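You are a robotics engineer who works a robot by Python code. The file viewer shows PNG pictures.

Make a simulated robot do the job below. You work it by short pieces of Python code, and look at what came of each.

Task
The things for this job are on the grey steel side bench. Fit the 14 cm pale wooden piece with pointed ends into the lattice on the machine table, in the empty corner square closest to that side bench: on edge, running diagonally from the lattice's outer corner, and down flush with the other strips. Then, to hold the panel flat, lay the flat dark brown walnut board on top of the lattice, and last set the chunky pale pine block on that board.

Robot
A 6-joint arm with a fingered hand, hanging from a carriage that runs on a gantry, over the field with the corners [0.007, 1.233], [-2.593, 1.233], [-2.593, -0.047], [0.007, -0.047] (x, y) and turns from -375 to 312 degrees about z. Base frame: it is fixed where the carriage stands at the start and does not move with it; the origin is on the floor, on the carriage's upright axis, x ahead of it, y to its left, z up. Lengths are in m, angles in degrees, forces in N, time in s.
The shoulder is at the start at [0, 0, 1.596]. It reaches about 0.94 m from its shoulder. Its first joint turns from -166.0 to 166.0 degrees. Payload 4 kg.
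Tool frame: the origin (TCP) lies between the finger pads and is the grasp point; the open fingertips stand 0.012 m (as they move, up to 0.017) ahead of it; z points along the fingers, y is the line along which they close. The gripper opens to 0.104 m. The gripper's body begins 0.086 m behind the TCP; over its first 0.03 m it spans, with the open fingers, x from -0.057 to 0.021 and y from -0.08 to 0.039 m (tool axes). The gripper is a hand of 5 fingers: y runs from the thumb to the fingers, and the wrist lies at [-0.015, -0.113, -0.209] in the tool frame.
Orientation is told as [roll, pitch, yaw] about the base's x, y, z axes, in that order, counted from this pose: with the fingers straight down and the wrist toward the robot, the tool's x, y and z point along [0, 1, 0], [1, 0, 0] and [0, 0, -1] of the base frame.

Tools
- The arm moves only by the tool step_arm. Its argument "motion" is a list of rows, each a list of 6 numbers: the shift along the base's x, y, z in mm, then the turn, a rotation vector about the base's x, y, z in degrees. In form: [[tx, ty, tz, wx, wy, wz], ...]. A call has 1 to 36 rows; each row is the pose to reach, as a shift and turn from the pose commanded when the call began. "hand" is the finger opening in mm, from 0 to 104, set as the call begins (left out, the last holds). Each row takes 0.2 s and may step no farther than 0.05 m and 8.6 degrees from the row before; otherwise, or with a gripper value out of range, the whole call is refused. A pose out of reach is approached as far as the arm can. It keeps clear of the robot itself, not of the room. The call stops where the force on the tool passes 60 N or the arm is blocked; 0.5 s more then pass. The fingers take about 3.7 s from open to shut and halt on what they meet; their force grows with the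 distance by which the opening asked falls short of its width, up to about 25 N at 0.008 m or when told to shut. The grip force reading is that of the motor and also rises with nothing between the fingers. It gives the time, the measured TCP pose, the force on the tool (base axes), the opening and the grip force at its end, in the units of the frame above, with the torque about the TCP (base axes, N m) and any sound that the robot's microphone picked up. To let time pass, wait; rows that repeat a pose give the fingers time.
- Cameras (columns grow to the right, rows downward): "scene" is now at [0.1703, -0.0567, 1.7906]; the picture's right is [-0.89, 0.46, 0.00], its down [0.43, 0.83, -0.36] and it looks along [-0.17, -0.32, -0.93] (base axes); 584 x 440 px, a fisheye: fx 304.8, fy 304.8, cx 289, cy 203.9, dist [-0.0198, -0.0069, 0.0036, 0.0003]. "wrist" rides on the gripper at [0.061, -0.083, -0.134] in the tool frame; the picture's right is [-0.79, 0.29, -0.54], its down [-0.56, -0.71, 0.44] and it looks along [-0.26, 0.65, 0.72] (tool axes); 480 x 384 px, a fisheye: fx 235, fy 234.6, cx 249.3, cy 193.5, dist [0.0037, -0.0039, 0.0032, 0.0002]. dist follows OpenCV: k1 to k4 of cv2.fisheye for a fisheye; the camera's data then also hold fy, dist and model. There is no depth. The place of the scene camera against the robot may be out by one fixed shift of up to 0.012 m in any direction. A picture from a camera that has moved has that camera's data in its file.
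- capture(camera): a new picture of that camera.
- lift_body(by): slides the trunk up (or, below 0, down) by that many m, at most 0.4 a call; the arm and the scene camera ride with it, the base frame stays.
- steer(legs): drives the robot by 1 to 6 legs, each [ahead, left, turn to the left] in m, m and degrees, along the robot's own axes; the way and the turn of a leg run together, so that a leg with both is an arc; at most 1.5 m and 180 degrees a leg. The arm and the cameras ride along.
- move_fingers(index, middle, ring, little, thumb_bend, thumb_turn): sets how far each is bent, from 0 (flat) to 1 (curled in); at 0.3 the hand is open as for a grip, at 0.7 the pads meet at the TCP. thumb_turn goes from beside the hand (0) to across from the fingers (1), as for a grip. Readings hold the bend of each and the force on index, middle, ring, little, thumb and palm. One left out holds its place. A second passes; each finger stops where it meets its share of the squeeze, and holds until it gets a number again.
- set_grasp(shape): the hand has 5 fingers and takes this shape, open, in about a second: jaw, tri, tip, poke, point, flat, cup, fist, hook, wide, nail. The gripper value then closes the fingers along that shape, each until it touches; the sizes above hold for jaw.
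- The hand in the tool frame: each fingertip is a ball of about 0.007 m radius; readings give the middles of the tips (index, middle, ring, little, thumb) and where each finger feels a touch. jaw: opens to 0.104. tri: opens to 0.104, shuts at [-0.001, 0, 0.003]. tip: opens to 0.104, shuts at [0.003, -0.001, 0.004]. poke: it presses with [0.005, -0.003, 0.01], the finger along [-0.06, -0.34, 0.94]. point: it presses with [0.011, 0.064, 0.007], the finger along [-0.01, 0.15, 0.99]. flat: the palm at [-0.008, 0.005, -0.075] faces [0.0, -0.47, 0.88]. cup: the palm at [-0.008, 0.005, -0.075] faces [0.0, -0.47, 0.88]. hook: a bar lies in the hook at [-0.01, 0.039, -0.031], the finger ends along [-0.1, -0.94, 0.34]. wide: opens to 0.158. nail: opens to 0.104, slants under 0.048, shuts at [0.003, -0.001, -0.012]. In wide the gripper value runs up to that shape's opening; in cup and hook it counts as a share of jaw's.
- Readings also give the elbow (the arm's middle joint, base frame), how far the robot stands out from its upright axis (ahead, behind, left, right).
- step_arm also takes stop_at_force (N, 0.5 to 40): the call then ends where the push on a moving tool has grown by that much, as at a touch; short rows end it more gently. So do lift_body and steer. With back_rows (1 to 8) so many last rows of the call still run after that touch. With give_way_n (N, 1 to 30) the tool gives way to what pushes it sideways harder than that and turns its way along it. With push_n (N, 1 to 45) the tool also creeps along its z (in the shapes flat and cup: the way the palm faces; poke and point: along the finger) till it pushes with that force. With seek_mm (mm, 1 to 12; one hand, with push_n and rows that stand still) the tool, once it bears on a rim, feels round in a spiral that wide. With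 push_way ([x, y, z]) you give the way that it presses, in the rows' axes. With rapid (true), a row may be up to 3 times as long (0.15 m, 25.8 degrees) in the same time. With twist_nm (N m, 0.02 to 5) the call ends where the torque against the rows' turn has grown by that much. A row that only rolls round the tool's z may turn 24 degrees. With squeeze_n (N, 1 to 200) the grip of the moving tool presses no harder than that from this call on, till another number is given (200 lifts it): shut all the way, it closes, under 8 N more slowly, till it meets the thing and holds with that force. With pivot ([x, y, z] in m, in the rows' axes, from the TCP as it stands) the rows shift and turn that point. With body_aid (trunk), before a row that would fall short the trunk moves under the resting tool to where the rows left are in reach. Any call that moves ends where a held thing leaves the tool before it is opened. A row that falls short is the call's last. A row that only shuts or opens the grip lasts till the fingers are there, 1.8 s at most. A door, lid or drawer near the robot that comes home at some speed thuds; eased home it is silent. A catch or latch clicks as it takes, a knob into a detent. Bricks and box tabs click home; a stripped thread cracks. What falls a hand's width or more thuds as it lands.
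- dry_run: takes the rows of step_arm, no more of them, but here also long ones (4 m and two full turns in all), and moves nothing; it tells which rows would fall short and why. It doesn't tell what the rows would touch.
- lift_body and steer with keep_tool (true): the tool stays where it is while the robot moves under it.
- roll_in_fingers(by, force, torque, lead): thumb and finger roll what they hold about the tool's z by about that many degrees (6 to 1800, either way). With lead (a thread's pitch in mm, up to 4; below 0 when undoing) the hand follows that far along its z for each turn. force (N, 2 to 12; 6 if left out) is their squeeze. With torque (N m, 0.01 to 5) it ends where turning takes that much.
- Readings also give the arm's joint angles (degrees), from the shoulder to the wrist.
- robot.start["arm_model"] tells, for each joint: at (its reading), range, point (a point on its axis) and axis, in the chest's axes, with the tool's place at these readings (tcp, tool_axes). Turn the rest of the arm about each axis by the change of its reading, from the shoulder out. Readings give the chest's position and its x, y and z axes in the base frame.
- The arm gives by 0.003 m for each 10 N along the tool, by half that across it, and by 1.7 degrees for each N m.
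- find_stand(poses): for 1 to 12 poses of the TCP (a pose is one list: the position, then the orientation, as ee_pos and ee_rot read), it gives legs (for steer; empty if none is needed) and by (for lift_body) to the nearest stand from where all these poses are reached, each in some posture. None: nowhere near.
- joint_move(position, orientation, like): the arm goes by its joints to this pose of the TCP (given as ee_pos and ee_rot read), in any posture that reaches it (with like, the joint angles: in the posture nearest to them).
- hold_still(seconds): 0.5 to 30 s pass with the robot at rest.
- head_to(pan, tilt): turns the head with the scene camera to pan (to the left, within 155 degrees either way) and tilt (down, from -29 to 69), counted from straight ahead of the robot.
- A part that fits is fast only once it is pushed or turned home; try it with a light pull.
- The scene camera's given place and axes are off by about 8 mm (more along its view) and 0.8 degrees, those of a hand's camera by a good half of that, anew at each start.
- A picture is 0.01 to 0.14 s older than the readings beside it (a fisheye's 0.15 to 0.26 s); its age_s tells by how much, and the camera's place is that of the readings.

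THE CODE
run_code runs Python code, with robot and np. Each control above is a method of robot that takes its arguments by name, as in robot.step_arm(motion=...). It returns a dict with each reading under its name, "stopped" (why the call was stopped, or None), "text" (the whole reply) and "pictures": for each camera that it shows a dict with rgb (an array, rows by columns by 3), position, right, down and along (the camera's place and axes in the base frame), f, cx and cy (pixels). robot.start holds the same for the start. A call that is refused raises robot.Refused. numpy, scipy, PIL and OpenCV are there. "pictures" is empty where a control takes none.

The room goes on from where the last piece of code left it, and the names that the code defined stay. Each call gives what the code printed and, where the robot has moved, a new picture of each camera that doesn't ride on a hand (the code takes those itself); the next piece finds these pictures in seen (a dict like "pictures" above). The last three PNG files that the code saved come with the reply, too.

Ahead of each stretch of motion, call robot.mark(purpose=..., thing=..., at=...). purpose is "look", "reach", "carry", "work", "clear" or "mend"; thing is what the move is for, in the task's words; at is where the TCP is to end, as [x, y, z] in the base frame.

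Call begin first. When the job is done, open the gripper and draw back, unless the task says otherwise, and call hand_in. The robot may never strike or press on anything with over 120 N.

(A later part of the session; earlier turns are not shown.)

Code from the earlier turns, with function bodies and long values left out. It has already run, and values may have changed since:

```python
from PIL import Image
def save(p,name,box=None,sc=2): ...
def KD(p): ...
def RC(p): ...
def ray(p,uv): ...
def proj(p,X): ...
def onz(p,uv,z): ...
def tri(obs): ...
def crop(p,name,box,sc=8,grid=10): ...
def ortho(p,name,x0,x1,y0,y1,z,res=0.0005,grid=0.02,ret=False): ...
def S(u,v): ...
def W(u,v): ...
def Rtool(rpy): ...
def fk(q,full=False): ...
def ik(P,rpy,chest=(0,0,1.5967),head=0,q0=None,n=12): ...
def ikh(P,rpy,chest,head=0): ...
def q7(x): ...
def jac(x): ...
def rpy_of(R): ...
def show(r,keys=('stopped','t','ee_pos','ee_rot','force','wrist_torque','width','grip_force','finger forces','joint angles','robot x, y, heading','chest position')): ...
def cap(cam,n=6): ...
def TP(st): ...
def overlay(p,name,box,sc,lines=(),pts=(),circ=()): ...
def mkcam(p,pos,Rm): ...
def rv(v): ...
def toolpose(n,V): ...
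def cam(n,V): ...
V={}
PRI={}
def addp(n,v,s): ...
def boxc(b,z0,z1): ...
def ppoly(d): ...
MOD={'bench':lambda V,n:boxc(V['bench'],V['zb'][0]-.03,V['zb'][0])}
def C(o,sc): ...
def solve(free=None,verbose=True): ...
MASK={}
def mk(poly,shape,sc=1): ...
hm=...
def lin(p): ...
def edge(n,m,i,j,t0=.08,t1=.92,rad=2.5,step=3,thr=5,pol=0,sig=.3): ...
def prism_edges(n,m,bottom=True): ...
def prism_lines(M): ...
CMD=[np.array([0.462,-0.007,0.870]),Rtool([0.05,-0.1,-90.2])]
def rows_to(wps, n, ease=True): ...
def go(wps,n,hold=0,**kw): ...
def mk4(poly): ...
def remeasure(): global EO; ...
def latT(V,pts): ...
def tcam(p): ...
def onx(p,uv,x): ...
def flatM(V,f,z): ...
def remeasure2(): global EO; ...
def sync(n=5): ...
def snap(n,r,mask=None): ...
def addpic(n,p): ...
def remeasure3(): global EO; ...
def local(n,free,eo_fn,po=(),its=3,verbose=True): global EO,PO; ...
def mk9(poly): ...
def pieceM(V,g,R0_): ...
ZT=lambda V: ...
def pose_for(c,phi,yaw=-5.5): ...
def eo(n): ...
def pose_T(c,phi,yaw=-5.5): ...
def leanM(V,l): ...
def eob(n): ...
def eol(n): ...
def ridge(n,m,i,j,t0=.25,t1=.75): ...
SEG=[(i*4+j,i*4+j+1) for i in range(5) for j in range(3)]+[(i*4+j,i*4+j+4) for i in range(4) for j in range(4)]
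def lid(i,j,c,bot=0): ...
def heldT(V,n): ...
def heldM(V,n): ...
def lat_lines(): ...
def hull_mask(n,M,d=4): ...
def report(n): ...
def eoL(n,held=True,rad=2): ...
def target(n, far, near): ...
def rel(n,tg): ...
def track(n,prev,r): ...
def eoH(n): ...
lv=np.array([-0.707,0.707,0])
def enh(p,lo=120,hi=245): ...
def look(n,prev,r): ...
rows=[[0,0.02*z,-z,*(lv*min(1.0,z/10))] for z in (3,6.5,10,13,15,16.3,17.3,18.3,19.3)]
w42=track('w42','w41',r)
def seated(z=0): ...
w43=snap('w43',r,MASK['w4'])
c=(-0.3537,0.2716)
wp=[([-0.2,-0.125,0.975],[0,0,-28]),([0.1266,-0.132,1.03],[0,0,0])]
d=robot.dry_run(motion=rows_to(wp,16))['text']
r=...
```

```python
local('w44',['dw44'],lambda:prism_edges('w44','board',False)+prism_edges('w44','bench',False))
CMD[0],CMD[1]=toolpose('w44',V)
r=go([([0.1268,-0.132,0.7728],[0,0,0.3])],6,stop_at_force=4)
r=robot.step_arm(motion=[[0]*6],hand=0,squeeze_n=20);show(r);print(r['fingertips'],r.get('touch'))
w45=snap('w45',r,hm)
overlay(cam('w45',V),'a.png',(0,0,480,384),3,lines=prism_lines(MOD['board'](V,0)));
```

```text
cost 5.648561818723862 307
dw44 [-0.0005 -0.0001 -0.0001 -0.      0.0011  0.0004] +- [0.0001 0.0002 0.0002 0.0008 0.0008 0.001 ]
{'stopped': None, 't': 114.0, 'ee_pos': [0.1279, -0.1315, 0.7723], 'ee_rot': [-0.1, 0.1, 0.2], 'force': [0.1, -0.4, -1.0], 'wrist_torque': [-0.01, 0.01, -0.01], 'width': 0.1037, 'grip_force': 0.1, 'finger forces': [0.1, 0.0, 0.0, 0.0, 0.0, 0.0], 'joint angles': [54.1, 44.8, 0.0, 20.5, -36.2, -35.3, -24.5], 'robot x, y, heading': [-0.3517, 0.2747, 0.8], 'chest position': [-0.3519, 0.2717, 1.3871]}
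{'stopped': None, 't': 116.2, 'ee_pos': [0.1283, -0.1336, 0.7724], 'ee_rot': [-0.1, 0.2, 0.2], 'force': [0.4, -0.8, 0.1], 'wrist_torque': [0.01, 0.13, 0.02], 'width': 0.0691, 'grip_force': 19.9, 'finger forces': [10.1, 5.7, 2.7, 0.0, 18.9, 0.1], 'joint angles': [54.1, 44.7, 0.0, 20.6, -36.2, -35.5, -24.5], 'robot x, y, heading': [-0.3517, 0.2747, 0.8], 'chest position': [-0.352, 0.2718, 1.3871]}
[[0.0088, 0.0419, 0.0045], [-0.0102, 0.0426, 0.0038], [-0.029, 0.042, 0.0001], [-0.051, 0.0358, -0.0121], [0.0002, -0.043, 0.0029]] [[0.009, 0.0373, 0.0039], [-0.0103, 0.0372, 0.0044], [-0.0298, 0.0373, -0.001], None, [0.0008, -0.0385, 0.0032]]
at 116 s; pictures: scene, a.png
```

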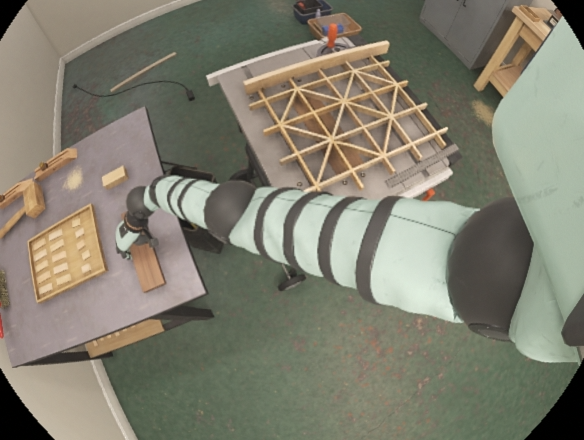

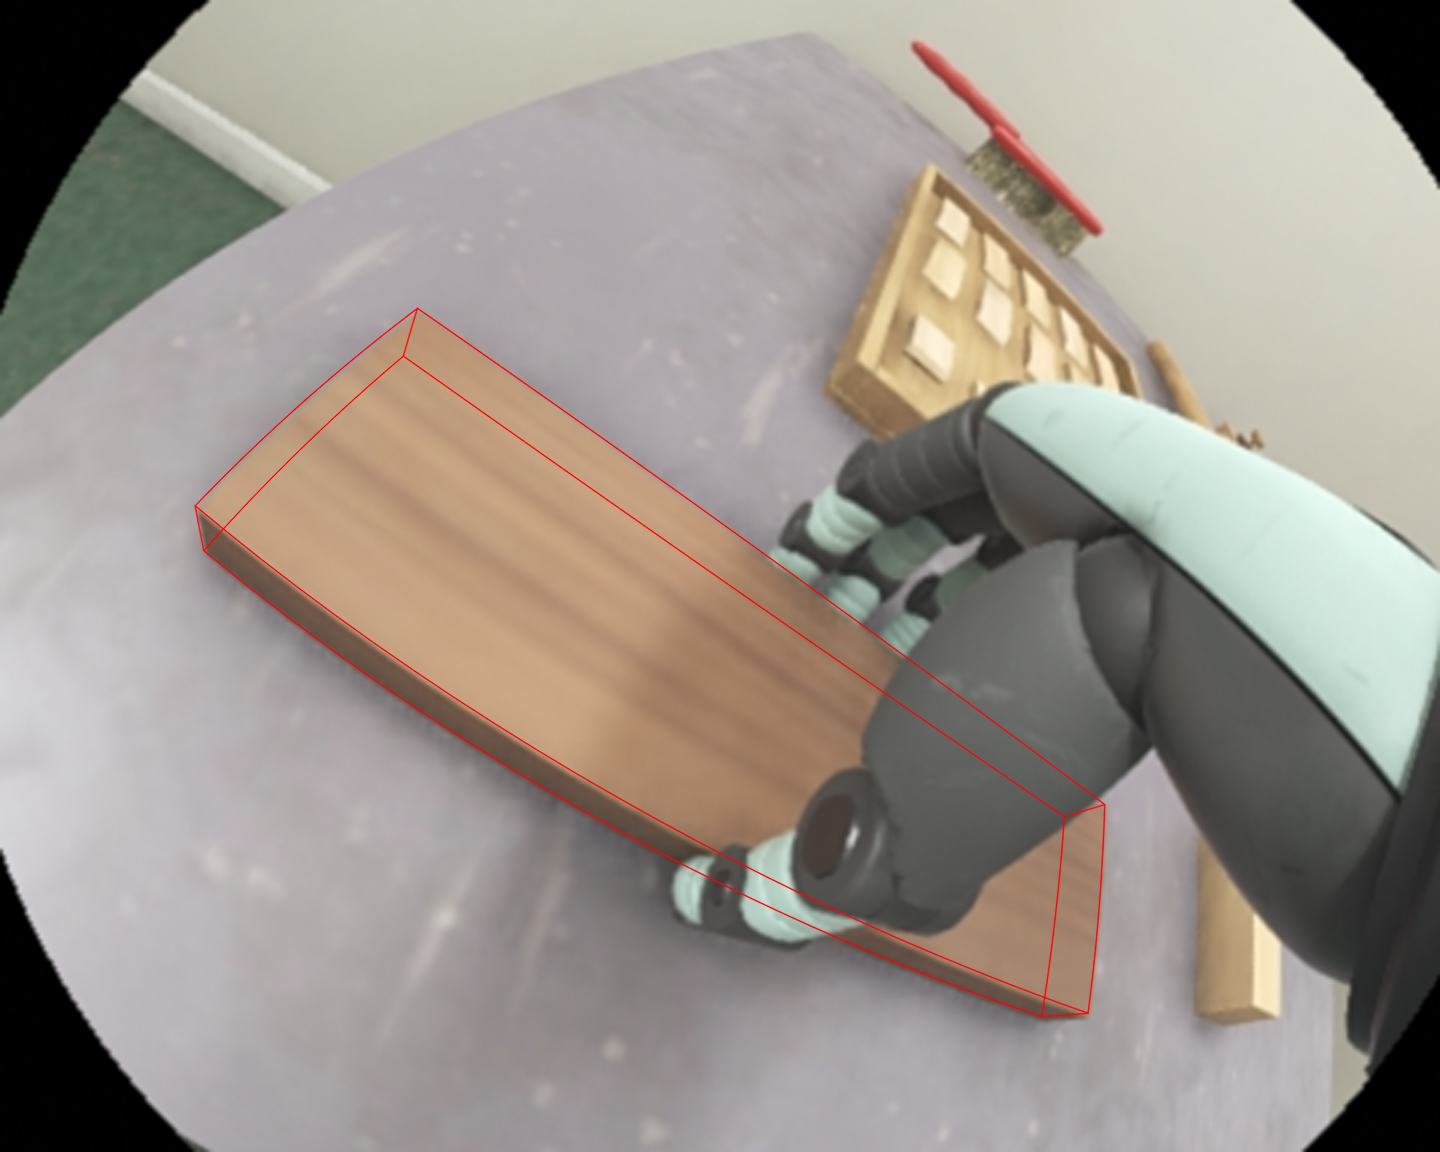

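```python
robot.mark(purpose='carry',thing='flat dark brown walnut board',at=[-0.596,-0.2,0.896])
r=robot.lift_body(by=0.2);show(r);print(r['fingertips'],r.get('touch'))
w46=snap('w46',r,hm)
overlay(cam('w45',V)|{'rgb':w46['rgb']},'a.png',(0,0,480,384),3,lines=prism_lines(MOD['board'](V,0)));
```

```text
{'stopped': None, 't': 119.0, 'ee_pos': [0.1264, -0.1305, 0.9726], 'ee_rot': [0.0, 0.1, 0.2], 'force': [-0.4, 0.2, -2.1], 'wrist_torque': [0.02, 0.06, 0.03], 'width': 0.0691, 'grip_force': 19.9, 'finger forces': [10.2, 5.8, 2.8, 0.1, 18.9, 0.0], 'joint angles': [54.1, 45.0, 0.0, 19.6, -36.0, -34.9, -24.9], 'robot x, y, heading': [-0.3517, 0.2748, 0.8], 'chest position': [-0.3537, 0.2715, 1.588]}
[[0.0088, 0.0419, 0.0045], [-0.0102, 0.0426, 0.0038], [-0.029, 0.042, 0.0001], [-0.051, 0.0358, -0.0121], [0.0002, -0.043, 0.0029]] [[0.0095, 0.0373, 0.0042], [-0.0099, 0.0362, 0.0035], [-0.0294, 0.0372, 0.0002], None, [-0.0001, -0.0378, 0.0032]]
at 119 s; pictures: scene, a.png
```

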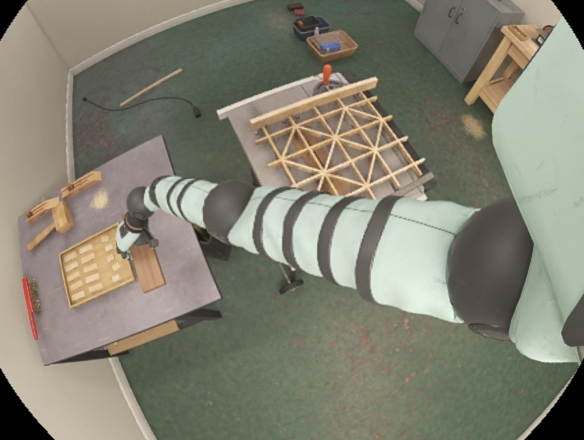

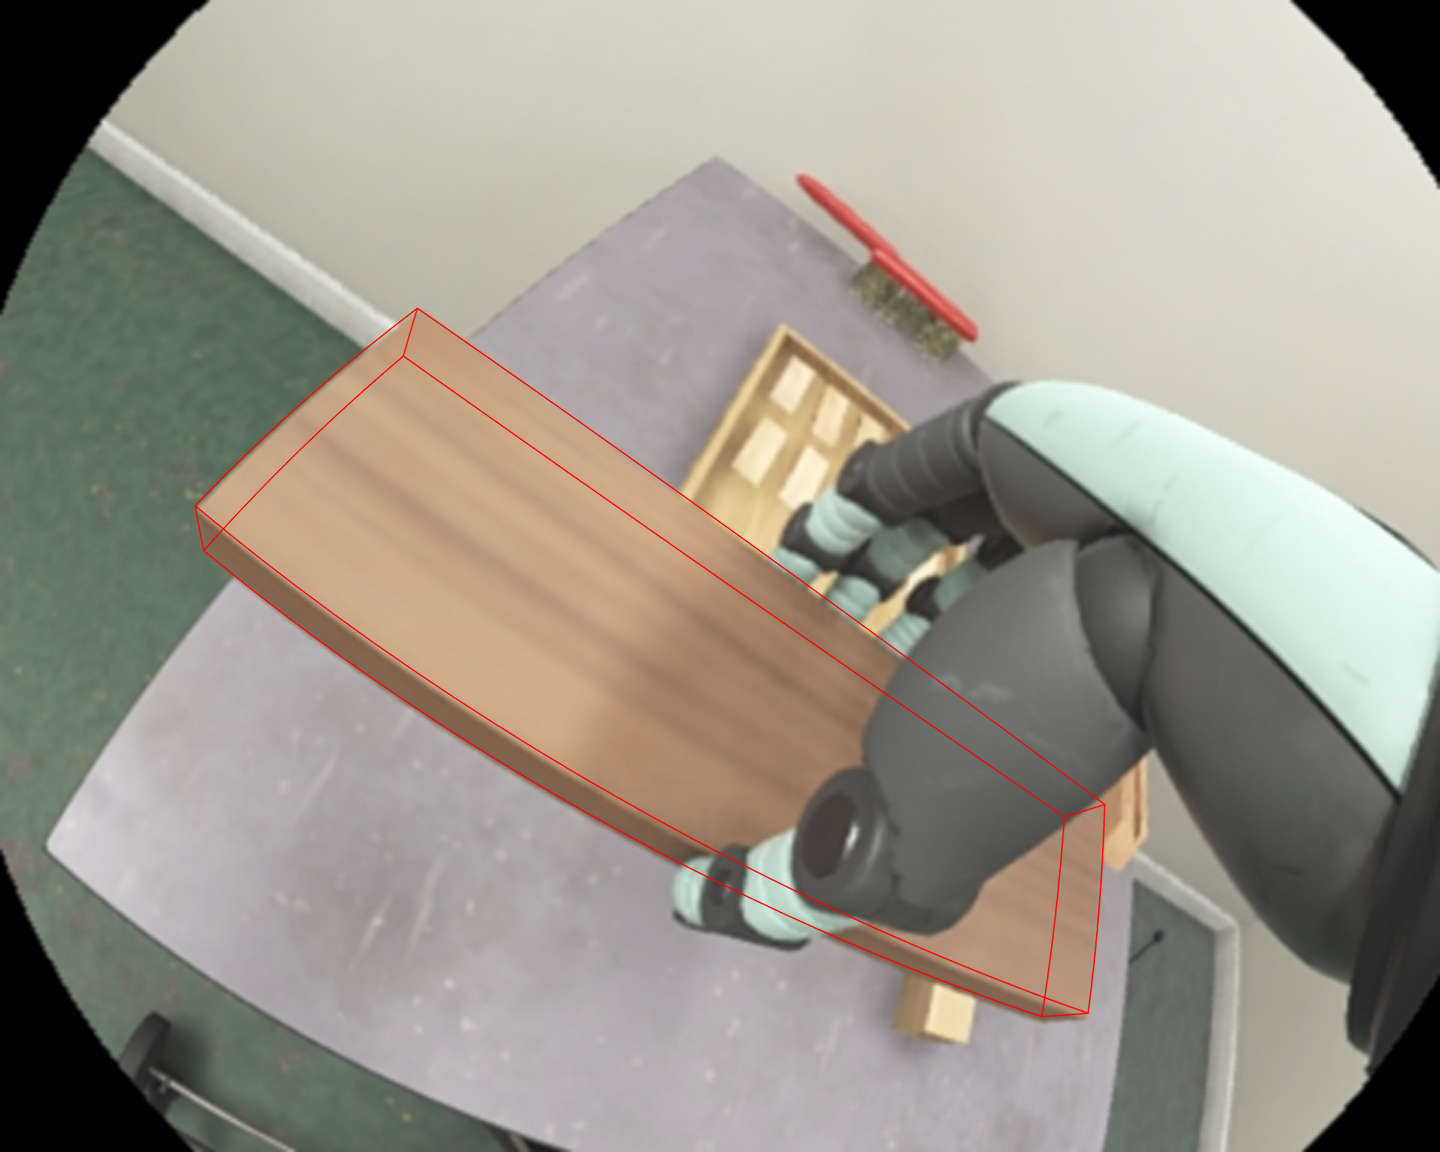

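```python
sync()
cen=latT(V,[[-2*.106,-1.5*.106,0]])[0];print(cen)
wp=[([-0.25,-0.175,0.965],[0,0,-46]),([-0.55,-0.2,0.942],[0,0,-86]),([cen[0]+0.005,cen[1],0.912],[0,0,-89.6])]
d=robot.dry_run(motion=rows_to(wp,22))['text'];print(d)
if d.startswith('every row'):
    r=go(wp,22)
    w47=snap('w47',r,hm)
    overlay(cam('w47',V),'a.png',(0,0,480,384),3,lines=[(MOD['nodes'](V,0)[i],MOD['nodes'](V,0)[j]) for i,j in SEG]);
```

```text
[-0.6001 -0.2006  0.8822]
every row is in reach
fingertips at the last pose, as now bent (base frame): [[-0.584, -0.242, 0.909], [-0.603, -0.244, 0.909], [-0.623, -0.244, 0.913], [-0.644, -0.238, 0.925], [-0.594, -0.159, 0.91]]
{'stopped': None, 't': 123.9, 'ee_pos': [-0.5917, -0.2021, 0.9111], 'ee_rot': [0.1, -0.2, -89.4], 'force': [0.0, 0.0, -1.9], 'wrist_torque': [-0.02, -0.02, -0.02], 'width': 0.0691, 'grip_force': 20.1, 'finger forces': [10.3, 5.8, 2.8, 0.1, 18.8, 0.1], 'joint angles': [131.5, 17.5, 0.0, 56.9, -31.8, -40.2, -13.2], 'robot x, y, heading': [-0.3517, 0.2748, 0.8], 'chest position': [-0.3535, 0.2715, 1.5881]}
at 124 s; pictures: scene, a.png
```

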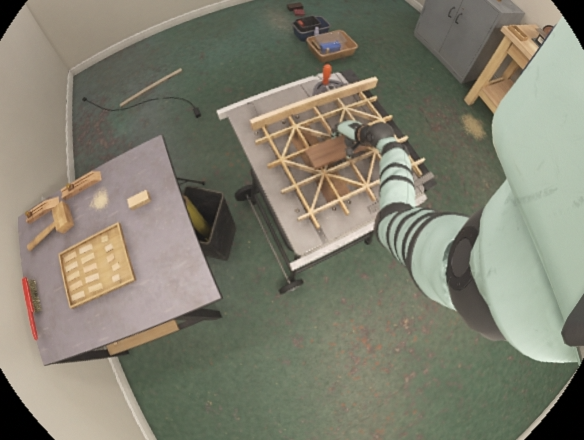

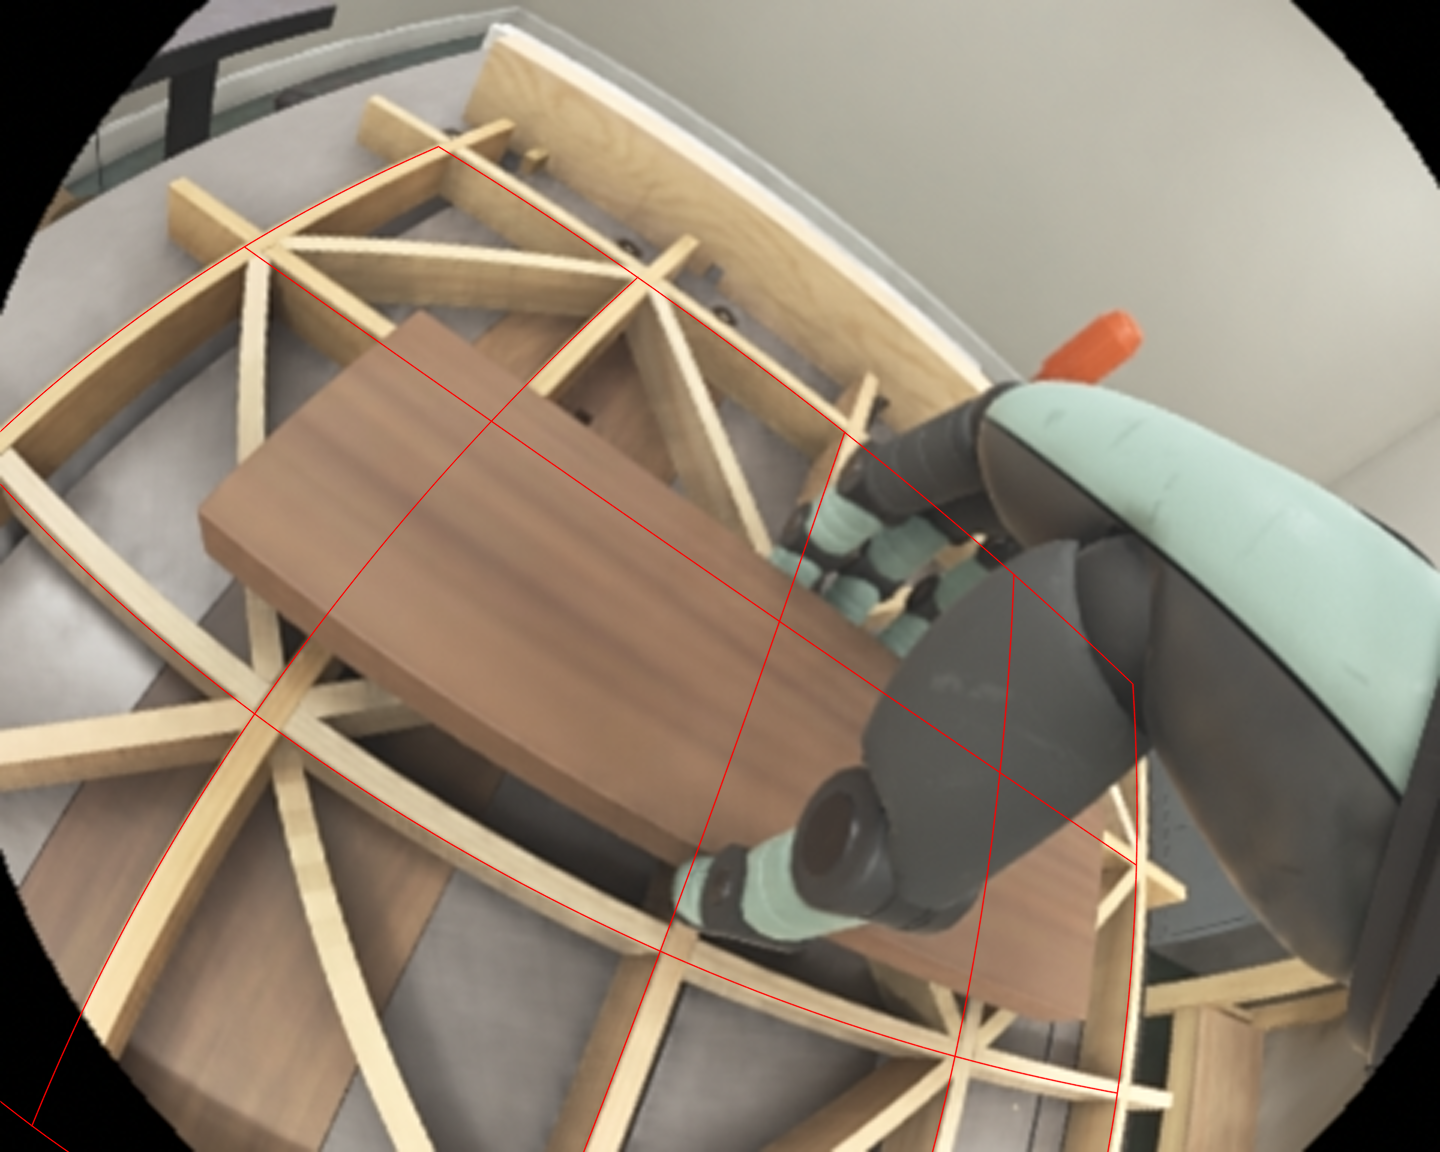

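```python
rows=[[-min(5,z*0.6),min(1,z*.1),-z,0,0,0] for z in (4,8.5,12,14,15.5,17,18.5,20,21)]
r=robot.step_arm(motion=rows,stop_at_force=4);show(r);print(r.get('touch'))
if r['stopped']:
    zb_=r['ee_pos'][2]
    robot.mark(purpose='clear',thing='flat dark brown walnut board',at=[-0.59,-0.2,0.95])
    r=robot.step_arm(motion=[[0]*6],hand=90);show(r)
    sync()
    r=go([(CMD[0]+[0,0,0.03],rpy_of(CMD[1])),(CMD[0]+[0.02,0,0.06],[0,0,-90])],5)
    w48=snap('w48',r,hm);save(w48,'a.png',sc=3)
```

```text
{'stopped': "stopped in row 8: the force on the tool changed by as much as was asked; the commanded pose now lies on the row's line, as far along as the tool got", 't': 126.0, 'ee_pos': [-0.5974, -0.2014, 0.8962], 'ee_rot': [0.0, -0.1, -89.4], 'force': [0.0, 0.3, -1.3], 'wrist_torque': [0.02, 0.03, -0.06], 'width': 0.069, 'grip_force': 20.8, 'finger forces': [10.2, 5.9, 3.0, 0.0, 19.3, 0.0], 'joint angles': [131.8, 19.1, 0.0, 51.6, -30.4, -37.2, -15.9], 'robot x, y, heading': [-0.3517, 0.2747, 0.8], 'chest position': [-0.3535, 0.2715, 1.588]}
[[0.0096, 0.0371, 0.0038], [-0.01, 0.0365, 0.0044], [-0.0294, 0.0362, -0.0002], None, [-0.0002, -0.0386, 0.0031]]
{'stopped': None, 't': 127.3, 'ee_pos': [-0.5974, -0.2014, 0.8962], 'ee_rot': [0.0, -0.2, -89.4], 'force': [0.6, -0.2, -0.9], 'wrist_torque': [0.01, -0.03, 0.0], 'width': 0.0917, 'grip_force': 0.1, 'finger forces': [0.1, 0.0, 0.0, 0.0, 0.1, 0.1], 'joint angles': [131.9, 19.1, 0.0, 51.6, -30.5, -37.1, -15.9], 'robot x, y, heading': [-0.3517, 0.2747, 0.8], 'chest position': [-0.3536, 0.2714, 1.5881]}
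{'stopped': None, 't': 128.8, 'ee_pos': [-0.5795, -0.2, 0.9567], 'ee_rot': [-0.6, 0.0, -90.1], 'force': [0.1, 0.6, 0.2], 'wrist_torque': [-0.01, 0.01, -0.02], 'width': 0.0918, 'grip_force': 0.0, 'finger forces': [0.0, 0.1, 0.0, 0.1, 0.0, 0.1], 'joint angles': [130.4, 13.4, 0.0, 71.6, -35.5, -49.0, -5.6], 'robot x, y, heading': [-0.3517, 0.2747, 0.8], 'chest position': [-0.3536, 0.2714, 1.5881]}
at 129 s; pictures: scene, a.png
```

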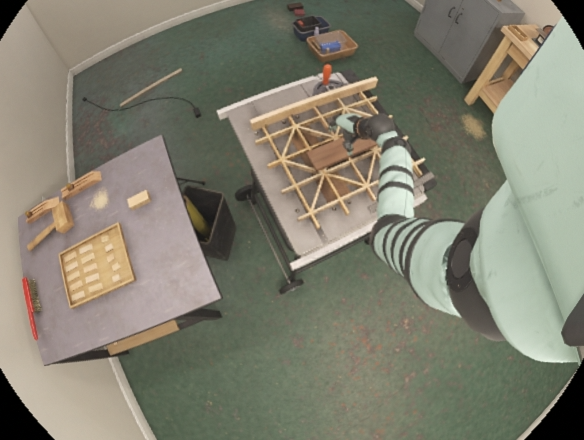

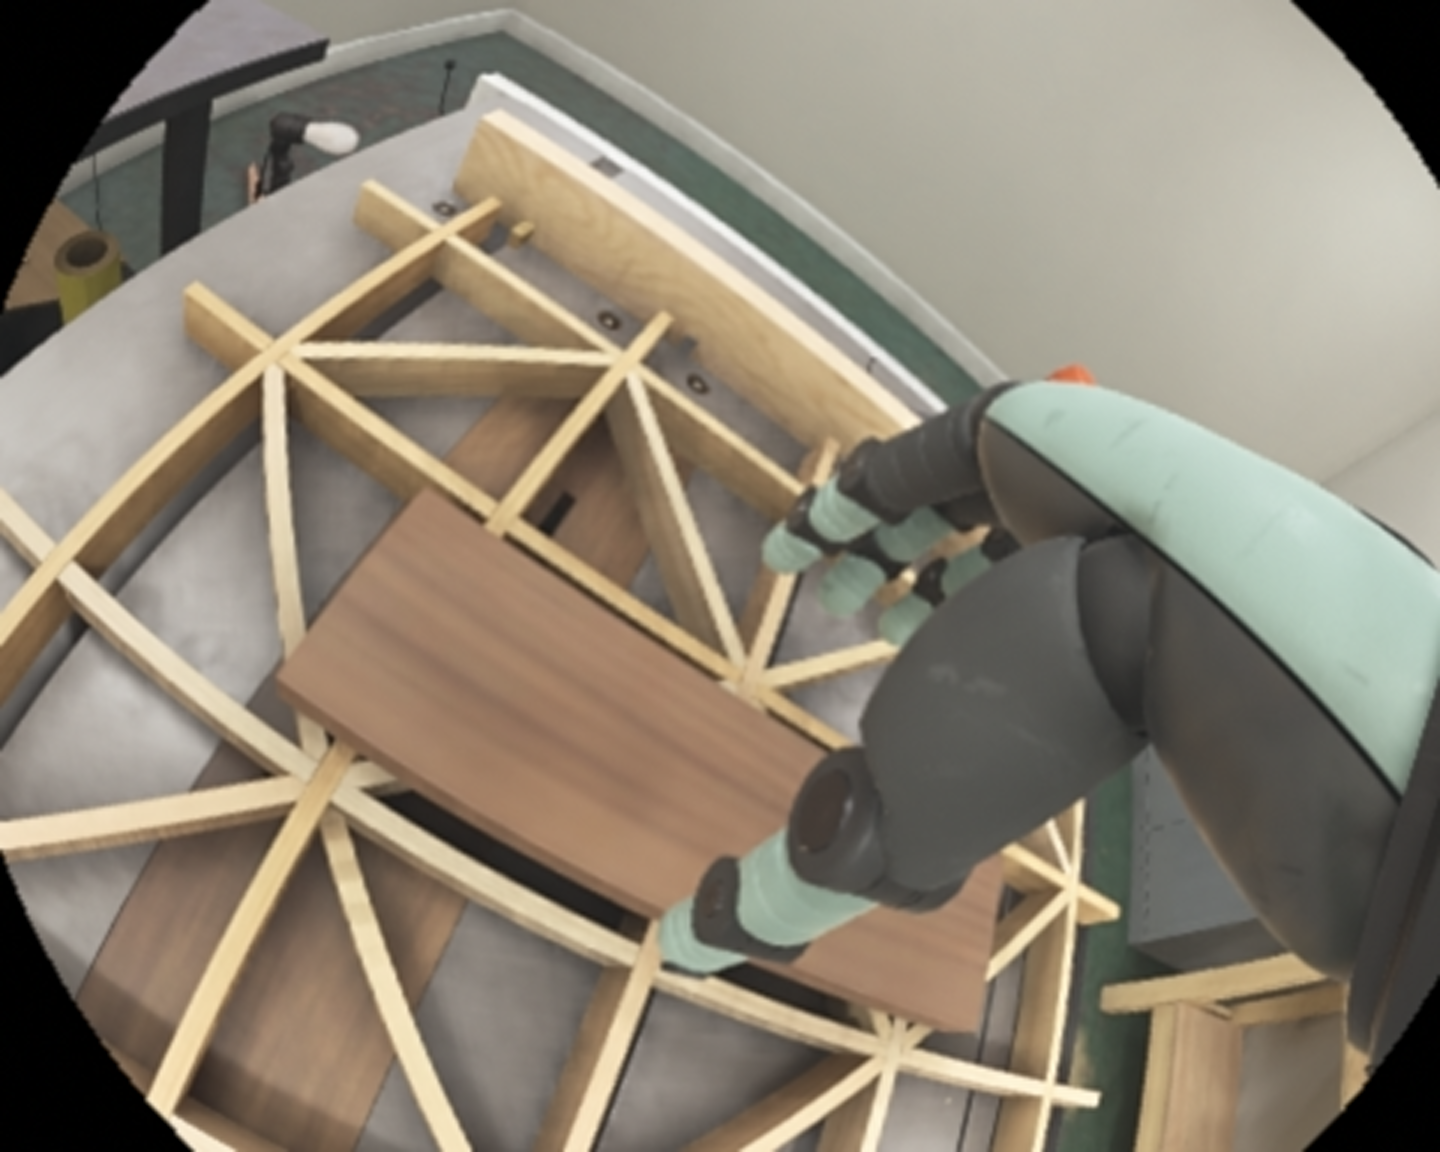

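```python
addp('b2',[-0.602,-0.2015,0.0746,0.26,np.radians(-89.5)],[.01,.01,1e-5,1e-5,.1]);MOD['b2']=lambda V,n:boxc(V['b2'],V['lat'][2],V['lat'][2]+0.0177)
local('w48',['b2'],lambda:prism_edges('w48','b2',False),po=[('w48','b2',0,S(426,487),1),('w48','b2',1,S(277,675),1),('w48','b2',2,S(980,1030),1)])
robot.mark(purpose='reach',thing='chunky pale pine block',at=[0.163,-0.407,0.778])
wp=[([-0.3,-0.225,0.985],[0,0,-90]),([0.019,-0.256,1.015],[0,0,-90])]
d=robot.dry_run(motion=rows_to(wp,17))['text'];print(d)
print([ikh((0.163,-0.407,z),(0,0,-90),(-0.21,0.12,1.388)) for z in(0.778,0.815)],[ikh((-0.595,-0.2,z),(0,0,-90),(-0.21,0.12,1.58),0.7) for z in(0.918,0.96)])
if d.startswith('every row'):
    r=go(wp,17,hand=70)
    r=robot.steer(legs=[[0.142,-0.153,0]]);show(r)
    if r['stopped'] is None:
        r=robot.lift_body(by=-0.2);show(r)
    w49=snap('w49',r,hm);PRI['dw49']=(np.zeros(6),np.array([.003]*3+[.002]*3))
    overlay(cam('w49',V),'a.png',(0,0,480,384),3,lines=prism_lines(MOD['block'](V,0)));
```

```text
cost 19.20984683237193 124
b2 [-0.6036 -0.1993  0.0746  0.26   -1.5717] +- [0.0001 0.0001 0.     0.     0.0019]
every row is in reach
fingertips at the last pose, as now bent (base frame): [[0.028, -0.308, 1.012], [0.008, -0.308, 1.012], [-0.012, -0.308, 1.016], [-0.034, -0.303, 1.03], [0.019, -0.203, 1.013]]
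[[[45, 37, 36, 34, -40, 16]], [[44, 35, 47, 40, -47, 8]]] [[[161, 22, 51, -54, -45, -22]], [[162, 21, 61, -63, -50, -11]]]
{'stopped': None, 't': 132.6, 'ee_pos': [0.0187, -0.2551, 1.0157], 'ee_rot': [-0.6, 0.0, -90.1], 'force': [-0.7, 0.1, 0.3], 'wrist_torque': [0.02, -0.02, 0.0], 'width': 0.0702, 'grip_force': 0.0, 'finger forces': [0.0, 0.0, 0.0, 0.0, 0.0, 0.0], 'joint angles': [44.4, 35.0, 0.0, 47.6, 40.7, -47.7, 7.2], 'robot x, y, heading': [-0.3517, 0.2748, 0.8], 'chest position': [-0.3537, 0.2715, 1.588]}
{'stopped': None, 't': 134.3, 'ee_pos': [0.1625, -0.4051, 1.0146], 'ee_rot': [-0.5, 0.0, -90.0], 'force': [-0.6, -0.5, 0.2], 'wrist_torque': [0.01, -0.01, -0.01], 'width': 0.0702, 'grip_force': 0.0, 'finger forces': [0.0, 0.0, 0.0, 0.1, 0.1, 0.1], 'joint angles': [44.4, 35.1, 0.0, 47.5, 40.5, -47.6, 7.3], 'robot x, y, heading': [-0.2104, 0.1243, 0.8], 'chest position': [-0.2108, 0.121, 1.5876]}
{'stopped': None, 't': 137.3, 'ee_pos': [0.1614, -0.4069, 0.8153], 'ee_rot': [-0.5, 0.0, -90.0], 'force': [-0.4, 0.1, 0.2], 'wrist_torque': [-0.01, 0.03, 0.02], 'width': 0.0702, 'grip_force': 0.1, 'finger forces': [0.0, 0.0, 0.0, 0.0, 0.1, 0.0], 'joint angles': [44.4, 35.0, 0.0, 47.5, 40.5, -47.6, 7.4], 'robot x, y, heading': [-0.21, 0.124, 0.8], 'chest position': [-0.209, 0.1206, 1.3882]}
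at 137 s; pictures: scene, a.png
```

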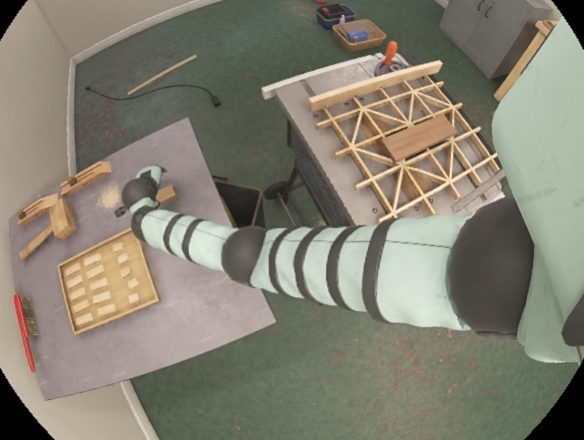

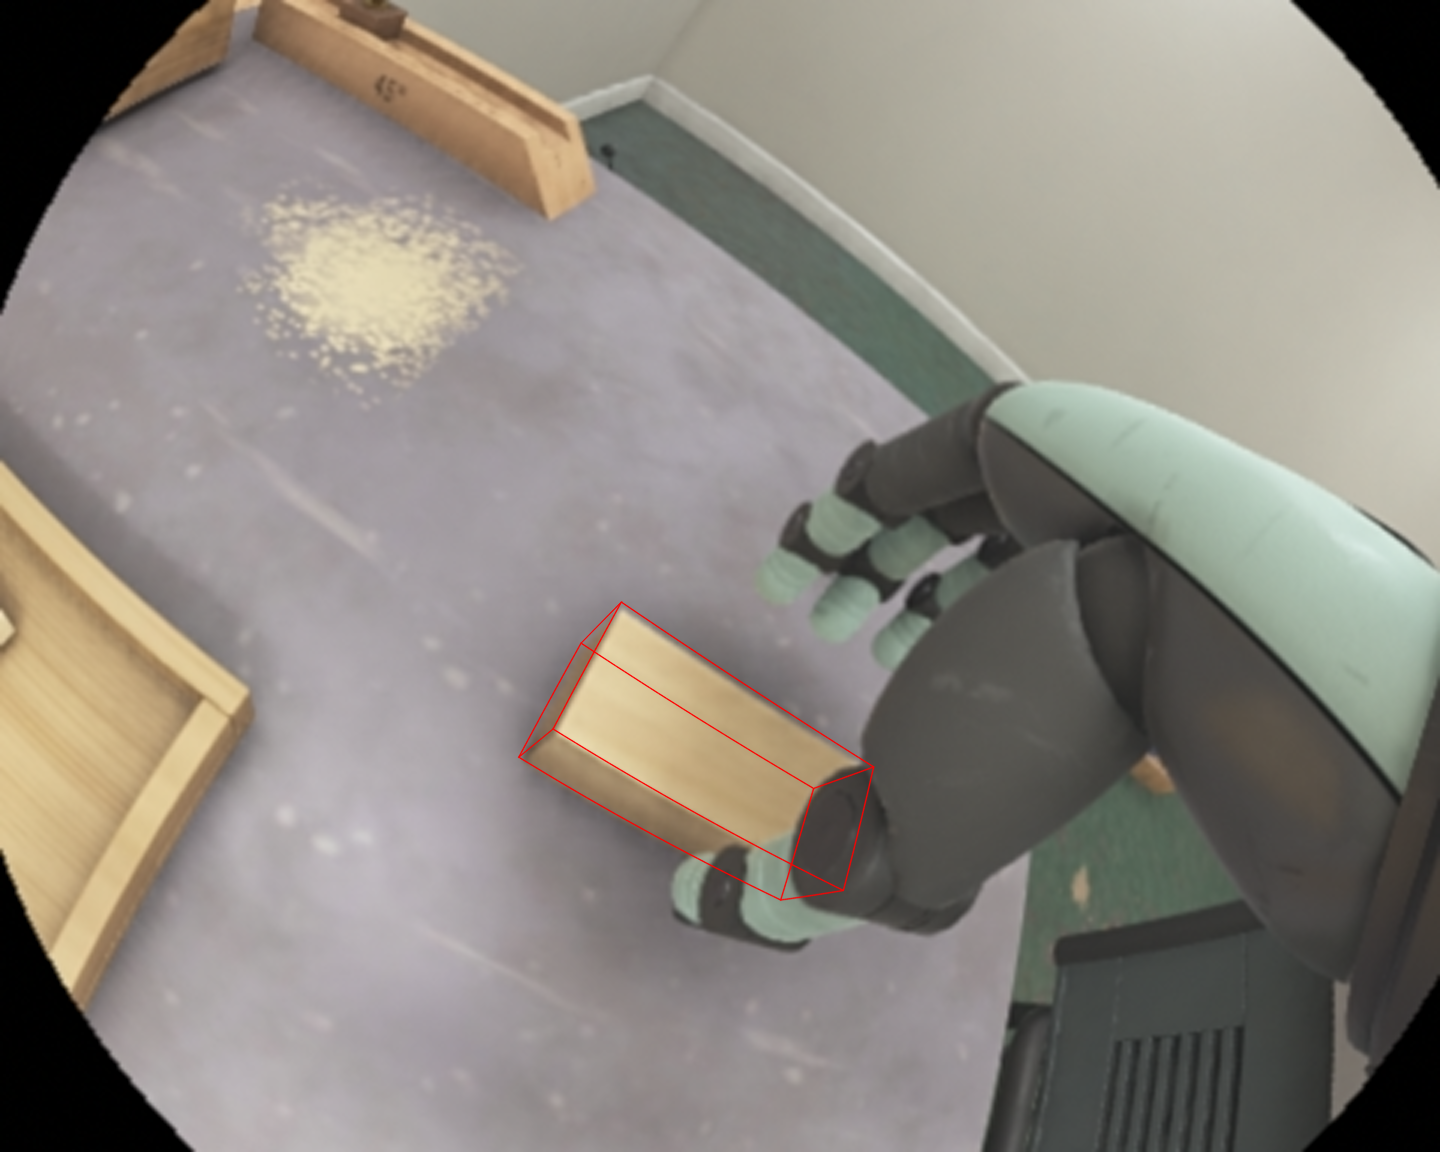

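```python
sync()
r=go([([0.1525,-0.4068,0.777],[0,0,-90])],6,hand=58,stop_at_force=4)
r=robot.step_arm(motion=[[0]*6],hand=0,squeeze_n=10);show(r);print(r['fingertips'],r.get('touch'))
w50=snap('w50',r,hm)
if 0.03<r['width']<0.045:
    robot.mark(purpose='carry',thing='chunky pale pine block',at=[-0.607,-0.2,0.917])
    r=robot.lift_body(by=0.2);show(r);print(r['fingertips'],r.get('touch'))
    w51=snap('w51',r,hm)
    Image.fromarray(np.hstack([overlay(cam('w50',V)|{'rgb':w['rgb']},None,(140,130,360,330),4,lines=prism_lines(MOD['block'](V,0))) for w in(w50,w51)])).save('a.png')
```

```text
{'stopped': None, 't': 139.3, 'ee_pos': [0.1529, -0.4057, 0.7782], 'ee_rot': [0.0, -0.3, -89.8], 'force': [0.5, 0.6, 0.3], 'wrist_torque': [-0.02, 0.0, 0.01], 'width': 0.0575, 'grip_force': 0.1, 'finger forces': [0.0, 0.1, 0.1, 0.0, 0.0, 0.1], 'joint angles': [46.0, 35.0, 0.0, 40.4, 34.5, -41.5, 13.6], 'robot x, y, heading': [-0.21, 0.124, 0.8], 'chest position': [-0.2089, 0.1205, 1.3881]}
{'stopped': None, 't': 141.0, 'ee_pos': [0.1529, -0.4059, 0.7778], 'ee_rot': [0.0, -0.3, -89.8], 'force': [-0.1, 0.1, 0.5], 'wrist_torque': [0.02, -0.01, 0.04], 'width': 0.0336, 'grip_force': 9.8, 'finger forces': [5.6, 2.8, 1.9, 0.0, 10.7, 0.1], 'joint angles': [46.0, 35.1, 0.0, 40.1, 34.4, -41.3, 13.7], 'robot x, y, heading': [-0.21, 0.124, 0.8], 'chest position': [-0.2089, 0.1206, 1.3881]}
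[[0.0086, 0.0231, 0.0044], [-0.0103, 0.0222, 0.0038], [-0.0283, 0.022, 0.0], [-0.0469, 0.0184, -0.0123], [0.0008, -0.027, 0.003]] [[0.0082, 0.0176, 0.0042], [-0.0097, 0.018, 0.0039], [-0.0281, 0.0165, 0.0003], None, [0.0002, -0.0221, 0.0031]]
{'stopped': None, 't': 144.0, 'ee_pos': [0.1507, -0.4072, 0.9777], 'ee_rot': [0.0, -0.3, -89.8], 'force': [0.0, -0.5, -0.8], 'wrist_torque': [0.04, 0.01, -0.03], 'width': 0.0331, 'grip_force': 10.0, 'finger forces': [5.6, 3.0, 1.9, 0.1, 10.7, 0.0], 'joint angles': [46.0, 35.0, 0.0, 40.3, 34.4, -41.4, 13.7], 'robot x, y, heading': [-0.21, 0.124, 0.8], 'chest position': [-0.2107, 0.1202, 1.5874]}
[[0.0086, 0.0231, 0.0044], [-0.0103, 0.0222, 0.0038], [-0.0283, 0.022, 0.0], [-0.0476, 0.0175, -0.0123], [0.0008, -0.027, 0.003]] [[0.0086, 0.0179, 0.0037], [-0.0096, 0.0177, 0.0037], [-0.0284, 0.0168, 0.0006], None, [-0.0006, -0.0224, 0.0036]]
at 144 s; pictures: scene, a.png
```

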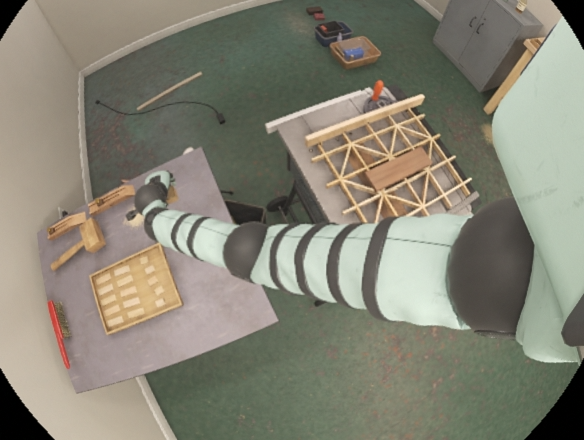

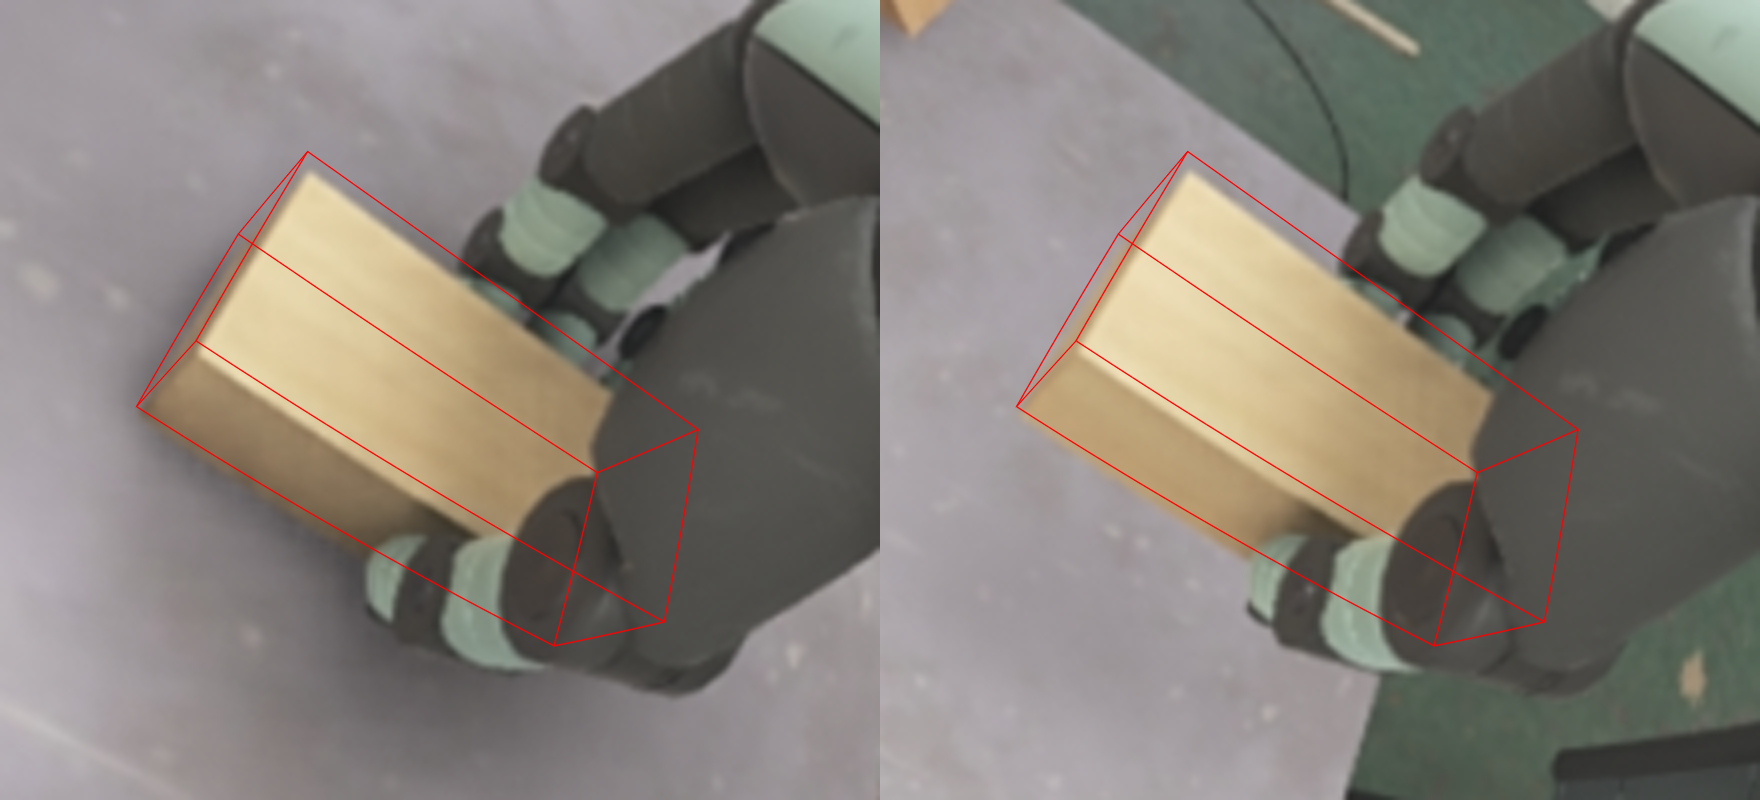

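```python
sync()
wp=[([-0.25,-0.29,0.975],[0,0,-90]),([-0.565,-0.21,0.96],[0,0,-90]),([-0.606,-0.202,0.933],[0,0,-90])]
d=robot.dry_run(motion=rows_to(wp+[([-0.606,-0.202,0.912],[0,0,-90])],24))['text'];print(d)
if d.startswith('every row'):
    r=go(wp,22)
    w52=snap('w52',r,hm)
    overlay(cam('w52',V),'a.png',(0,0,480,384),3,lines=prism_lines(MOD['b2'](V,0)));
```

```text
every row is in reach
fingertips at the last pose, as now bent (base frame): [[-0.598, -0.224, 0.909], [-0.616, -0.224, 0.909], [-0.634, -0.223, 0.913], [-0.653, -0.218, 0.925], [-0.605, -0.174, 0.91]]
{'stopped': None, 't': 148.9, 'ee_pos': [-0.6044, -0.2003, 0.9348], 'ee_rot': [0.1, 0.2, -90.1], 'force': [-0.3, 0.3, -0.3], 'wrist_torque': [-0.02, -0.03, 0.02], 'width': 0.0333, 'grip_force': 10.0, 'finger forces': [5.6, 3.0, 1.5, 0.0, 10.1, 0.0], 'joint angles': [161.6, 23.7, 0.0, 50.5, -54.3, -45.9, -21.6], 'robot x, y, heading': [-0.2099, 0.124, 0.8], 'chest position': [-0.2106, 0.1202, 1.5875]}
at 149 s; pictures: scene, a.png
```

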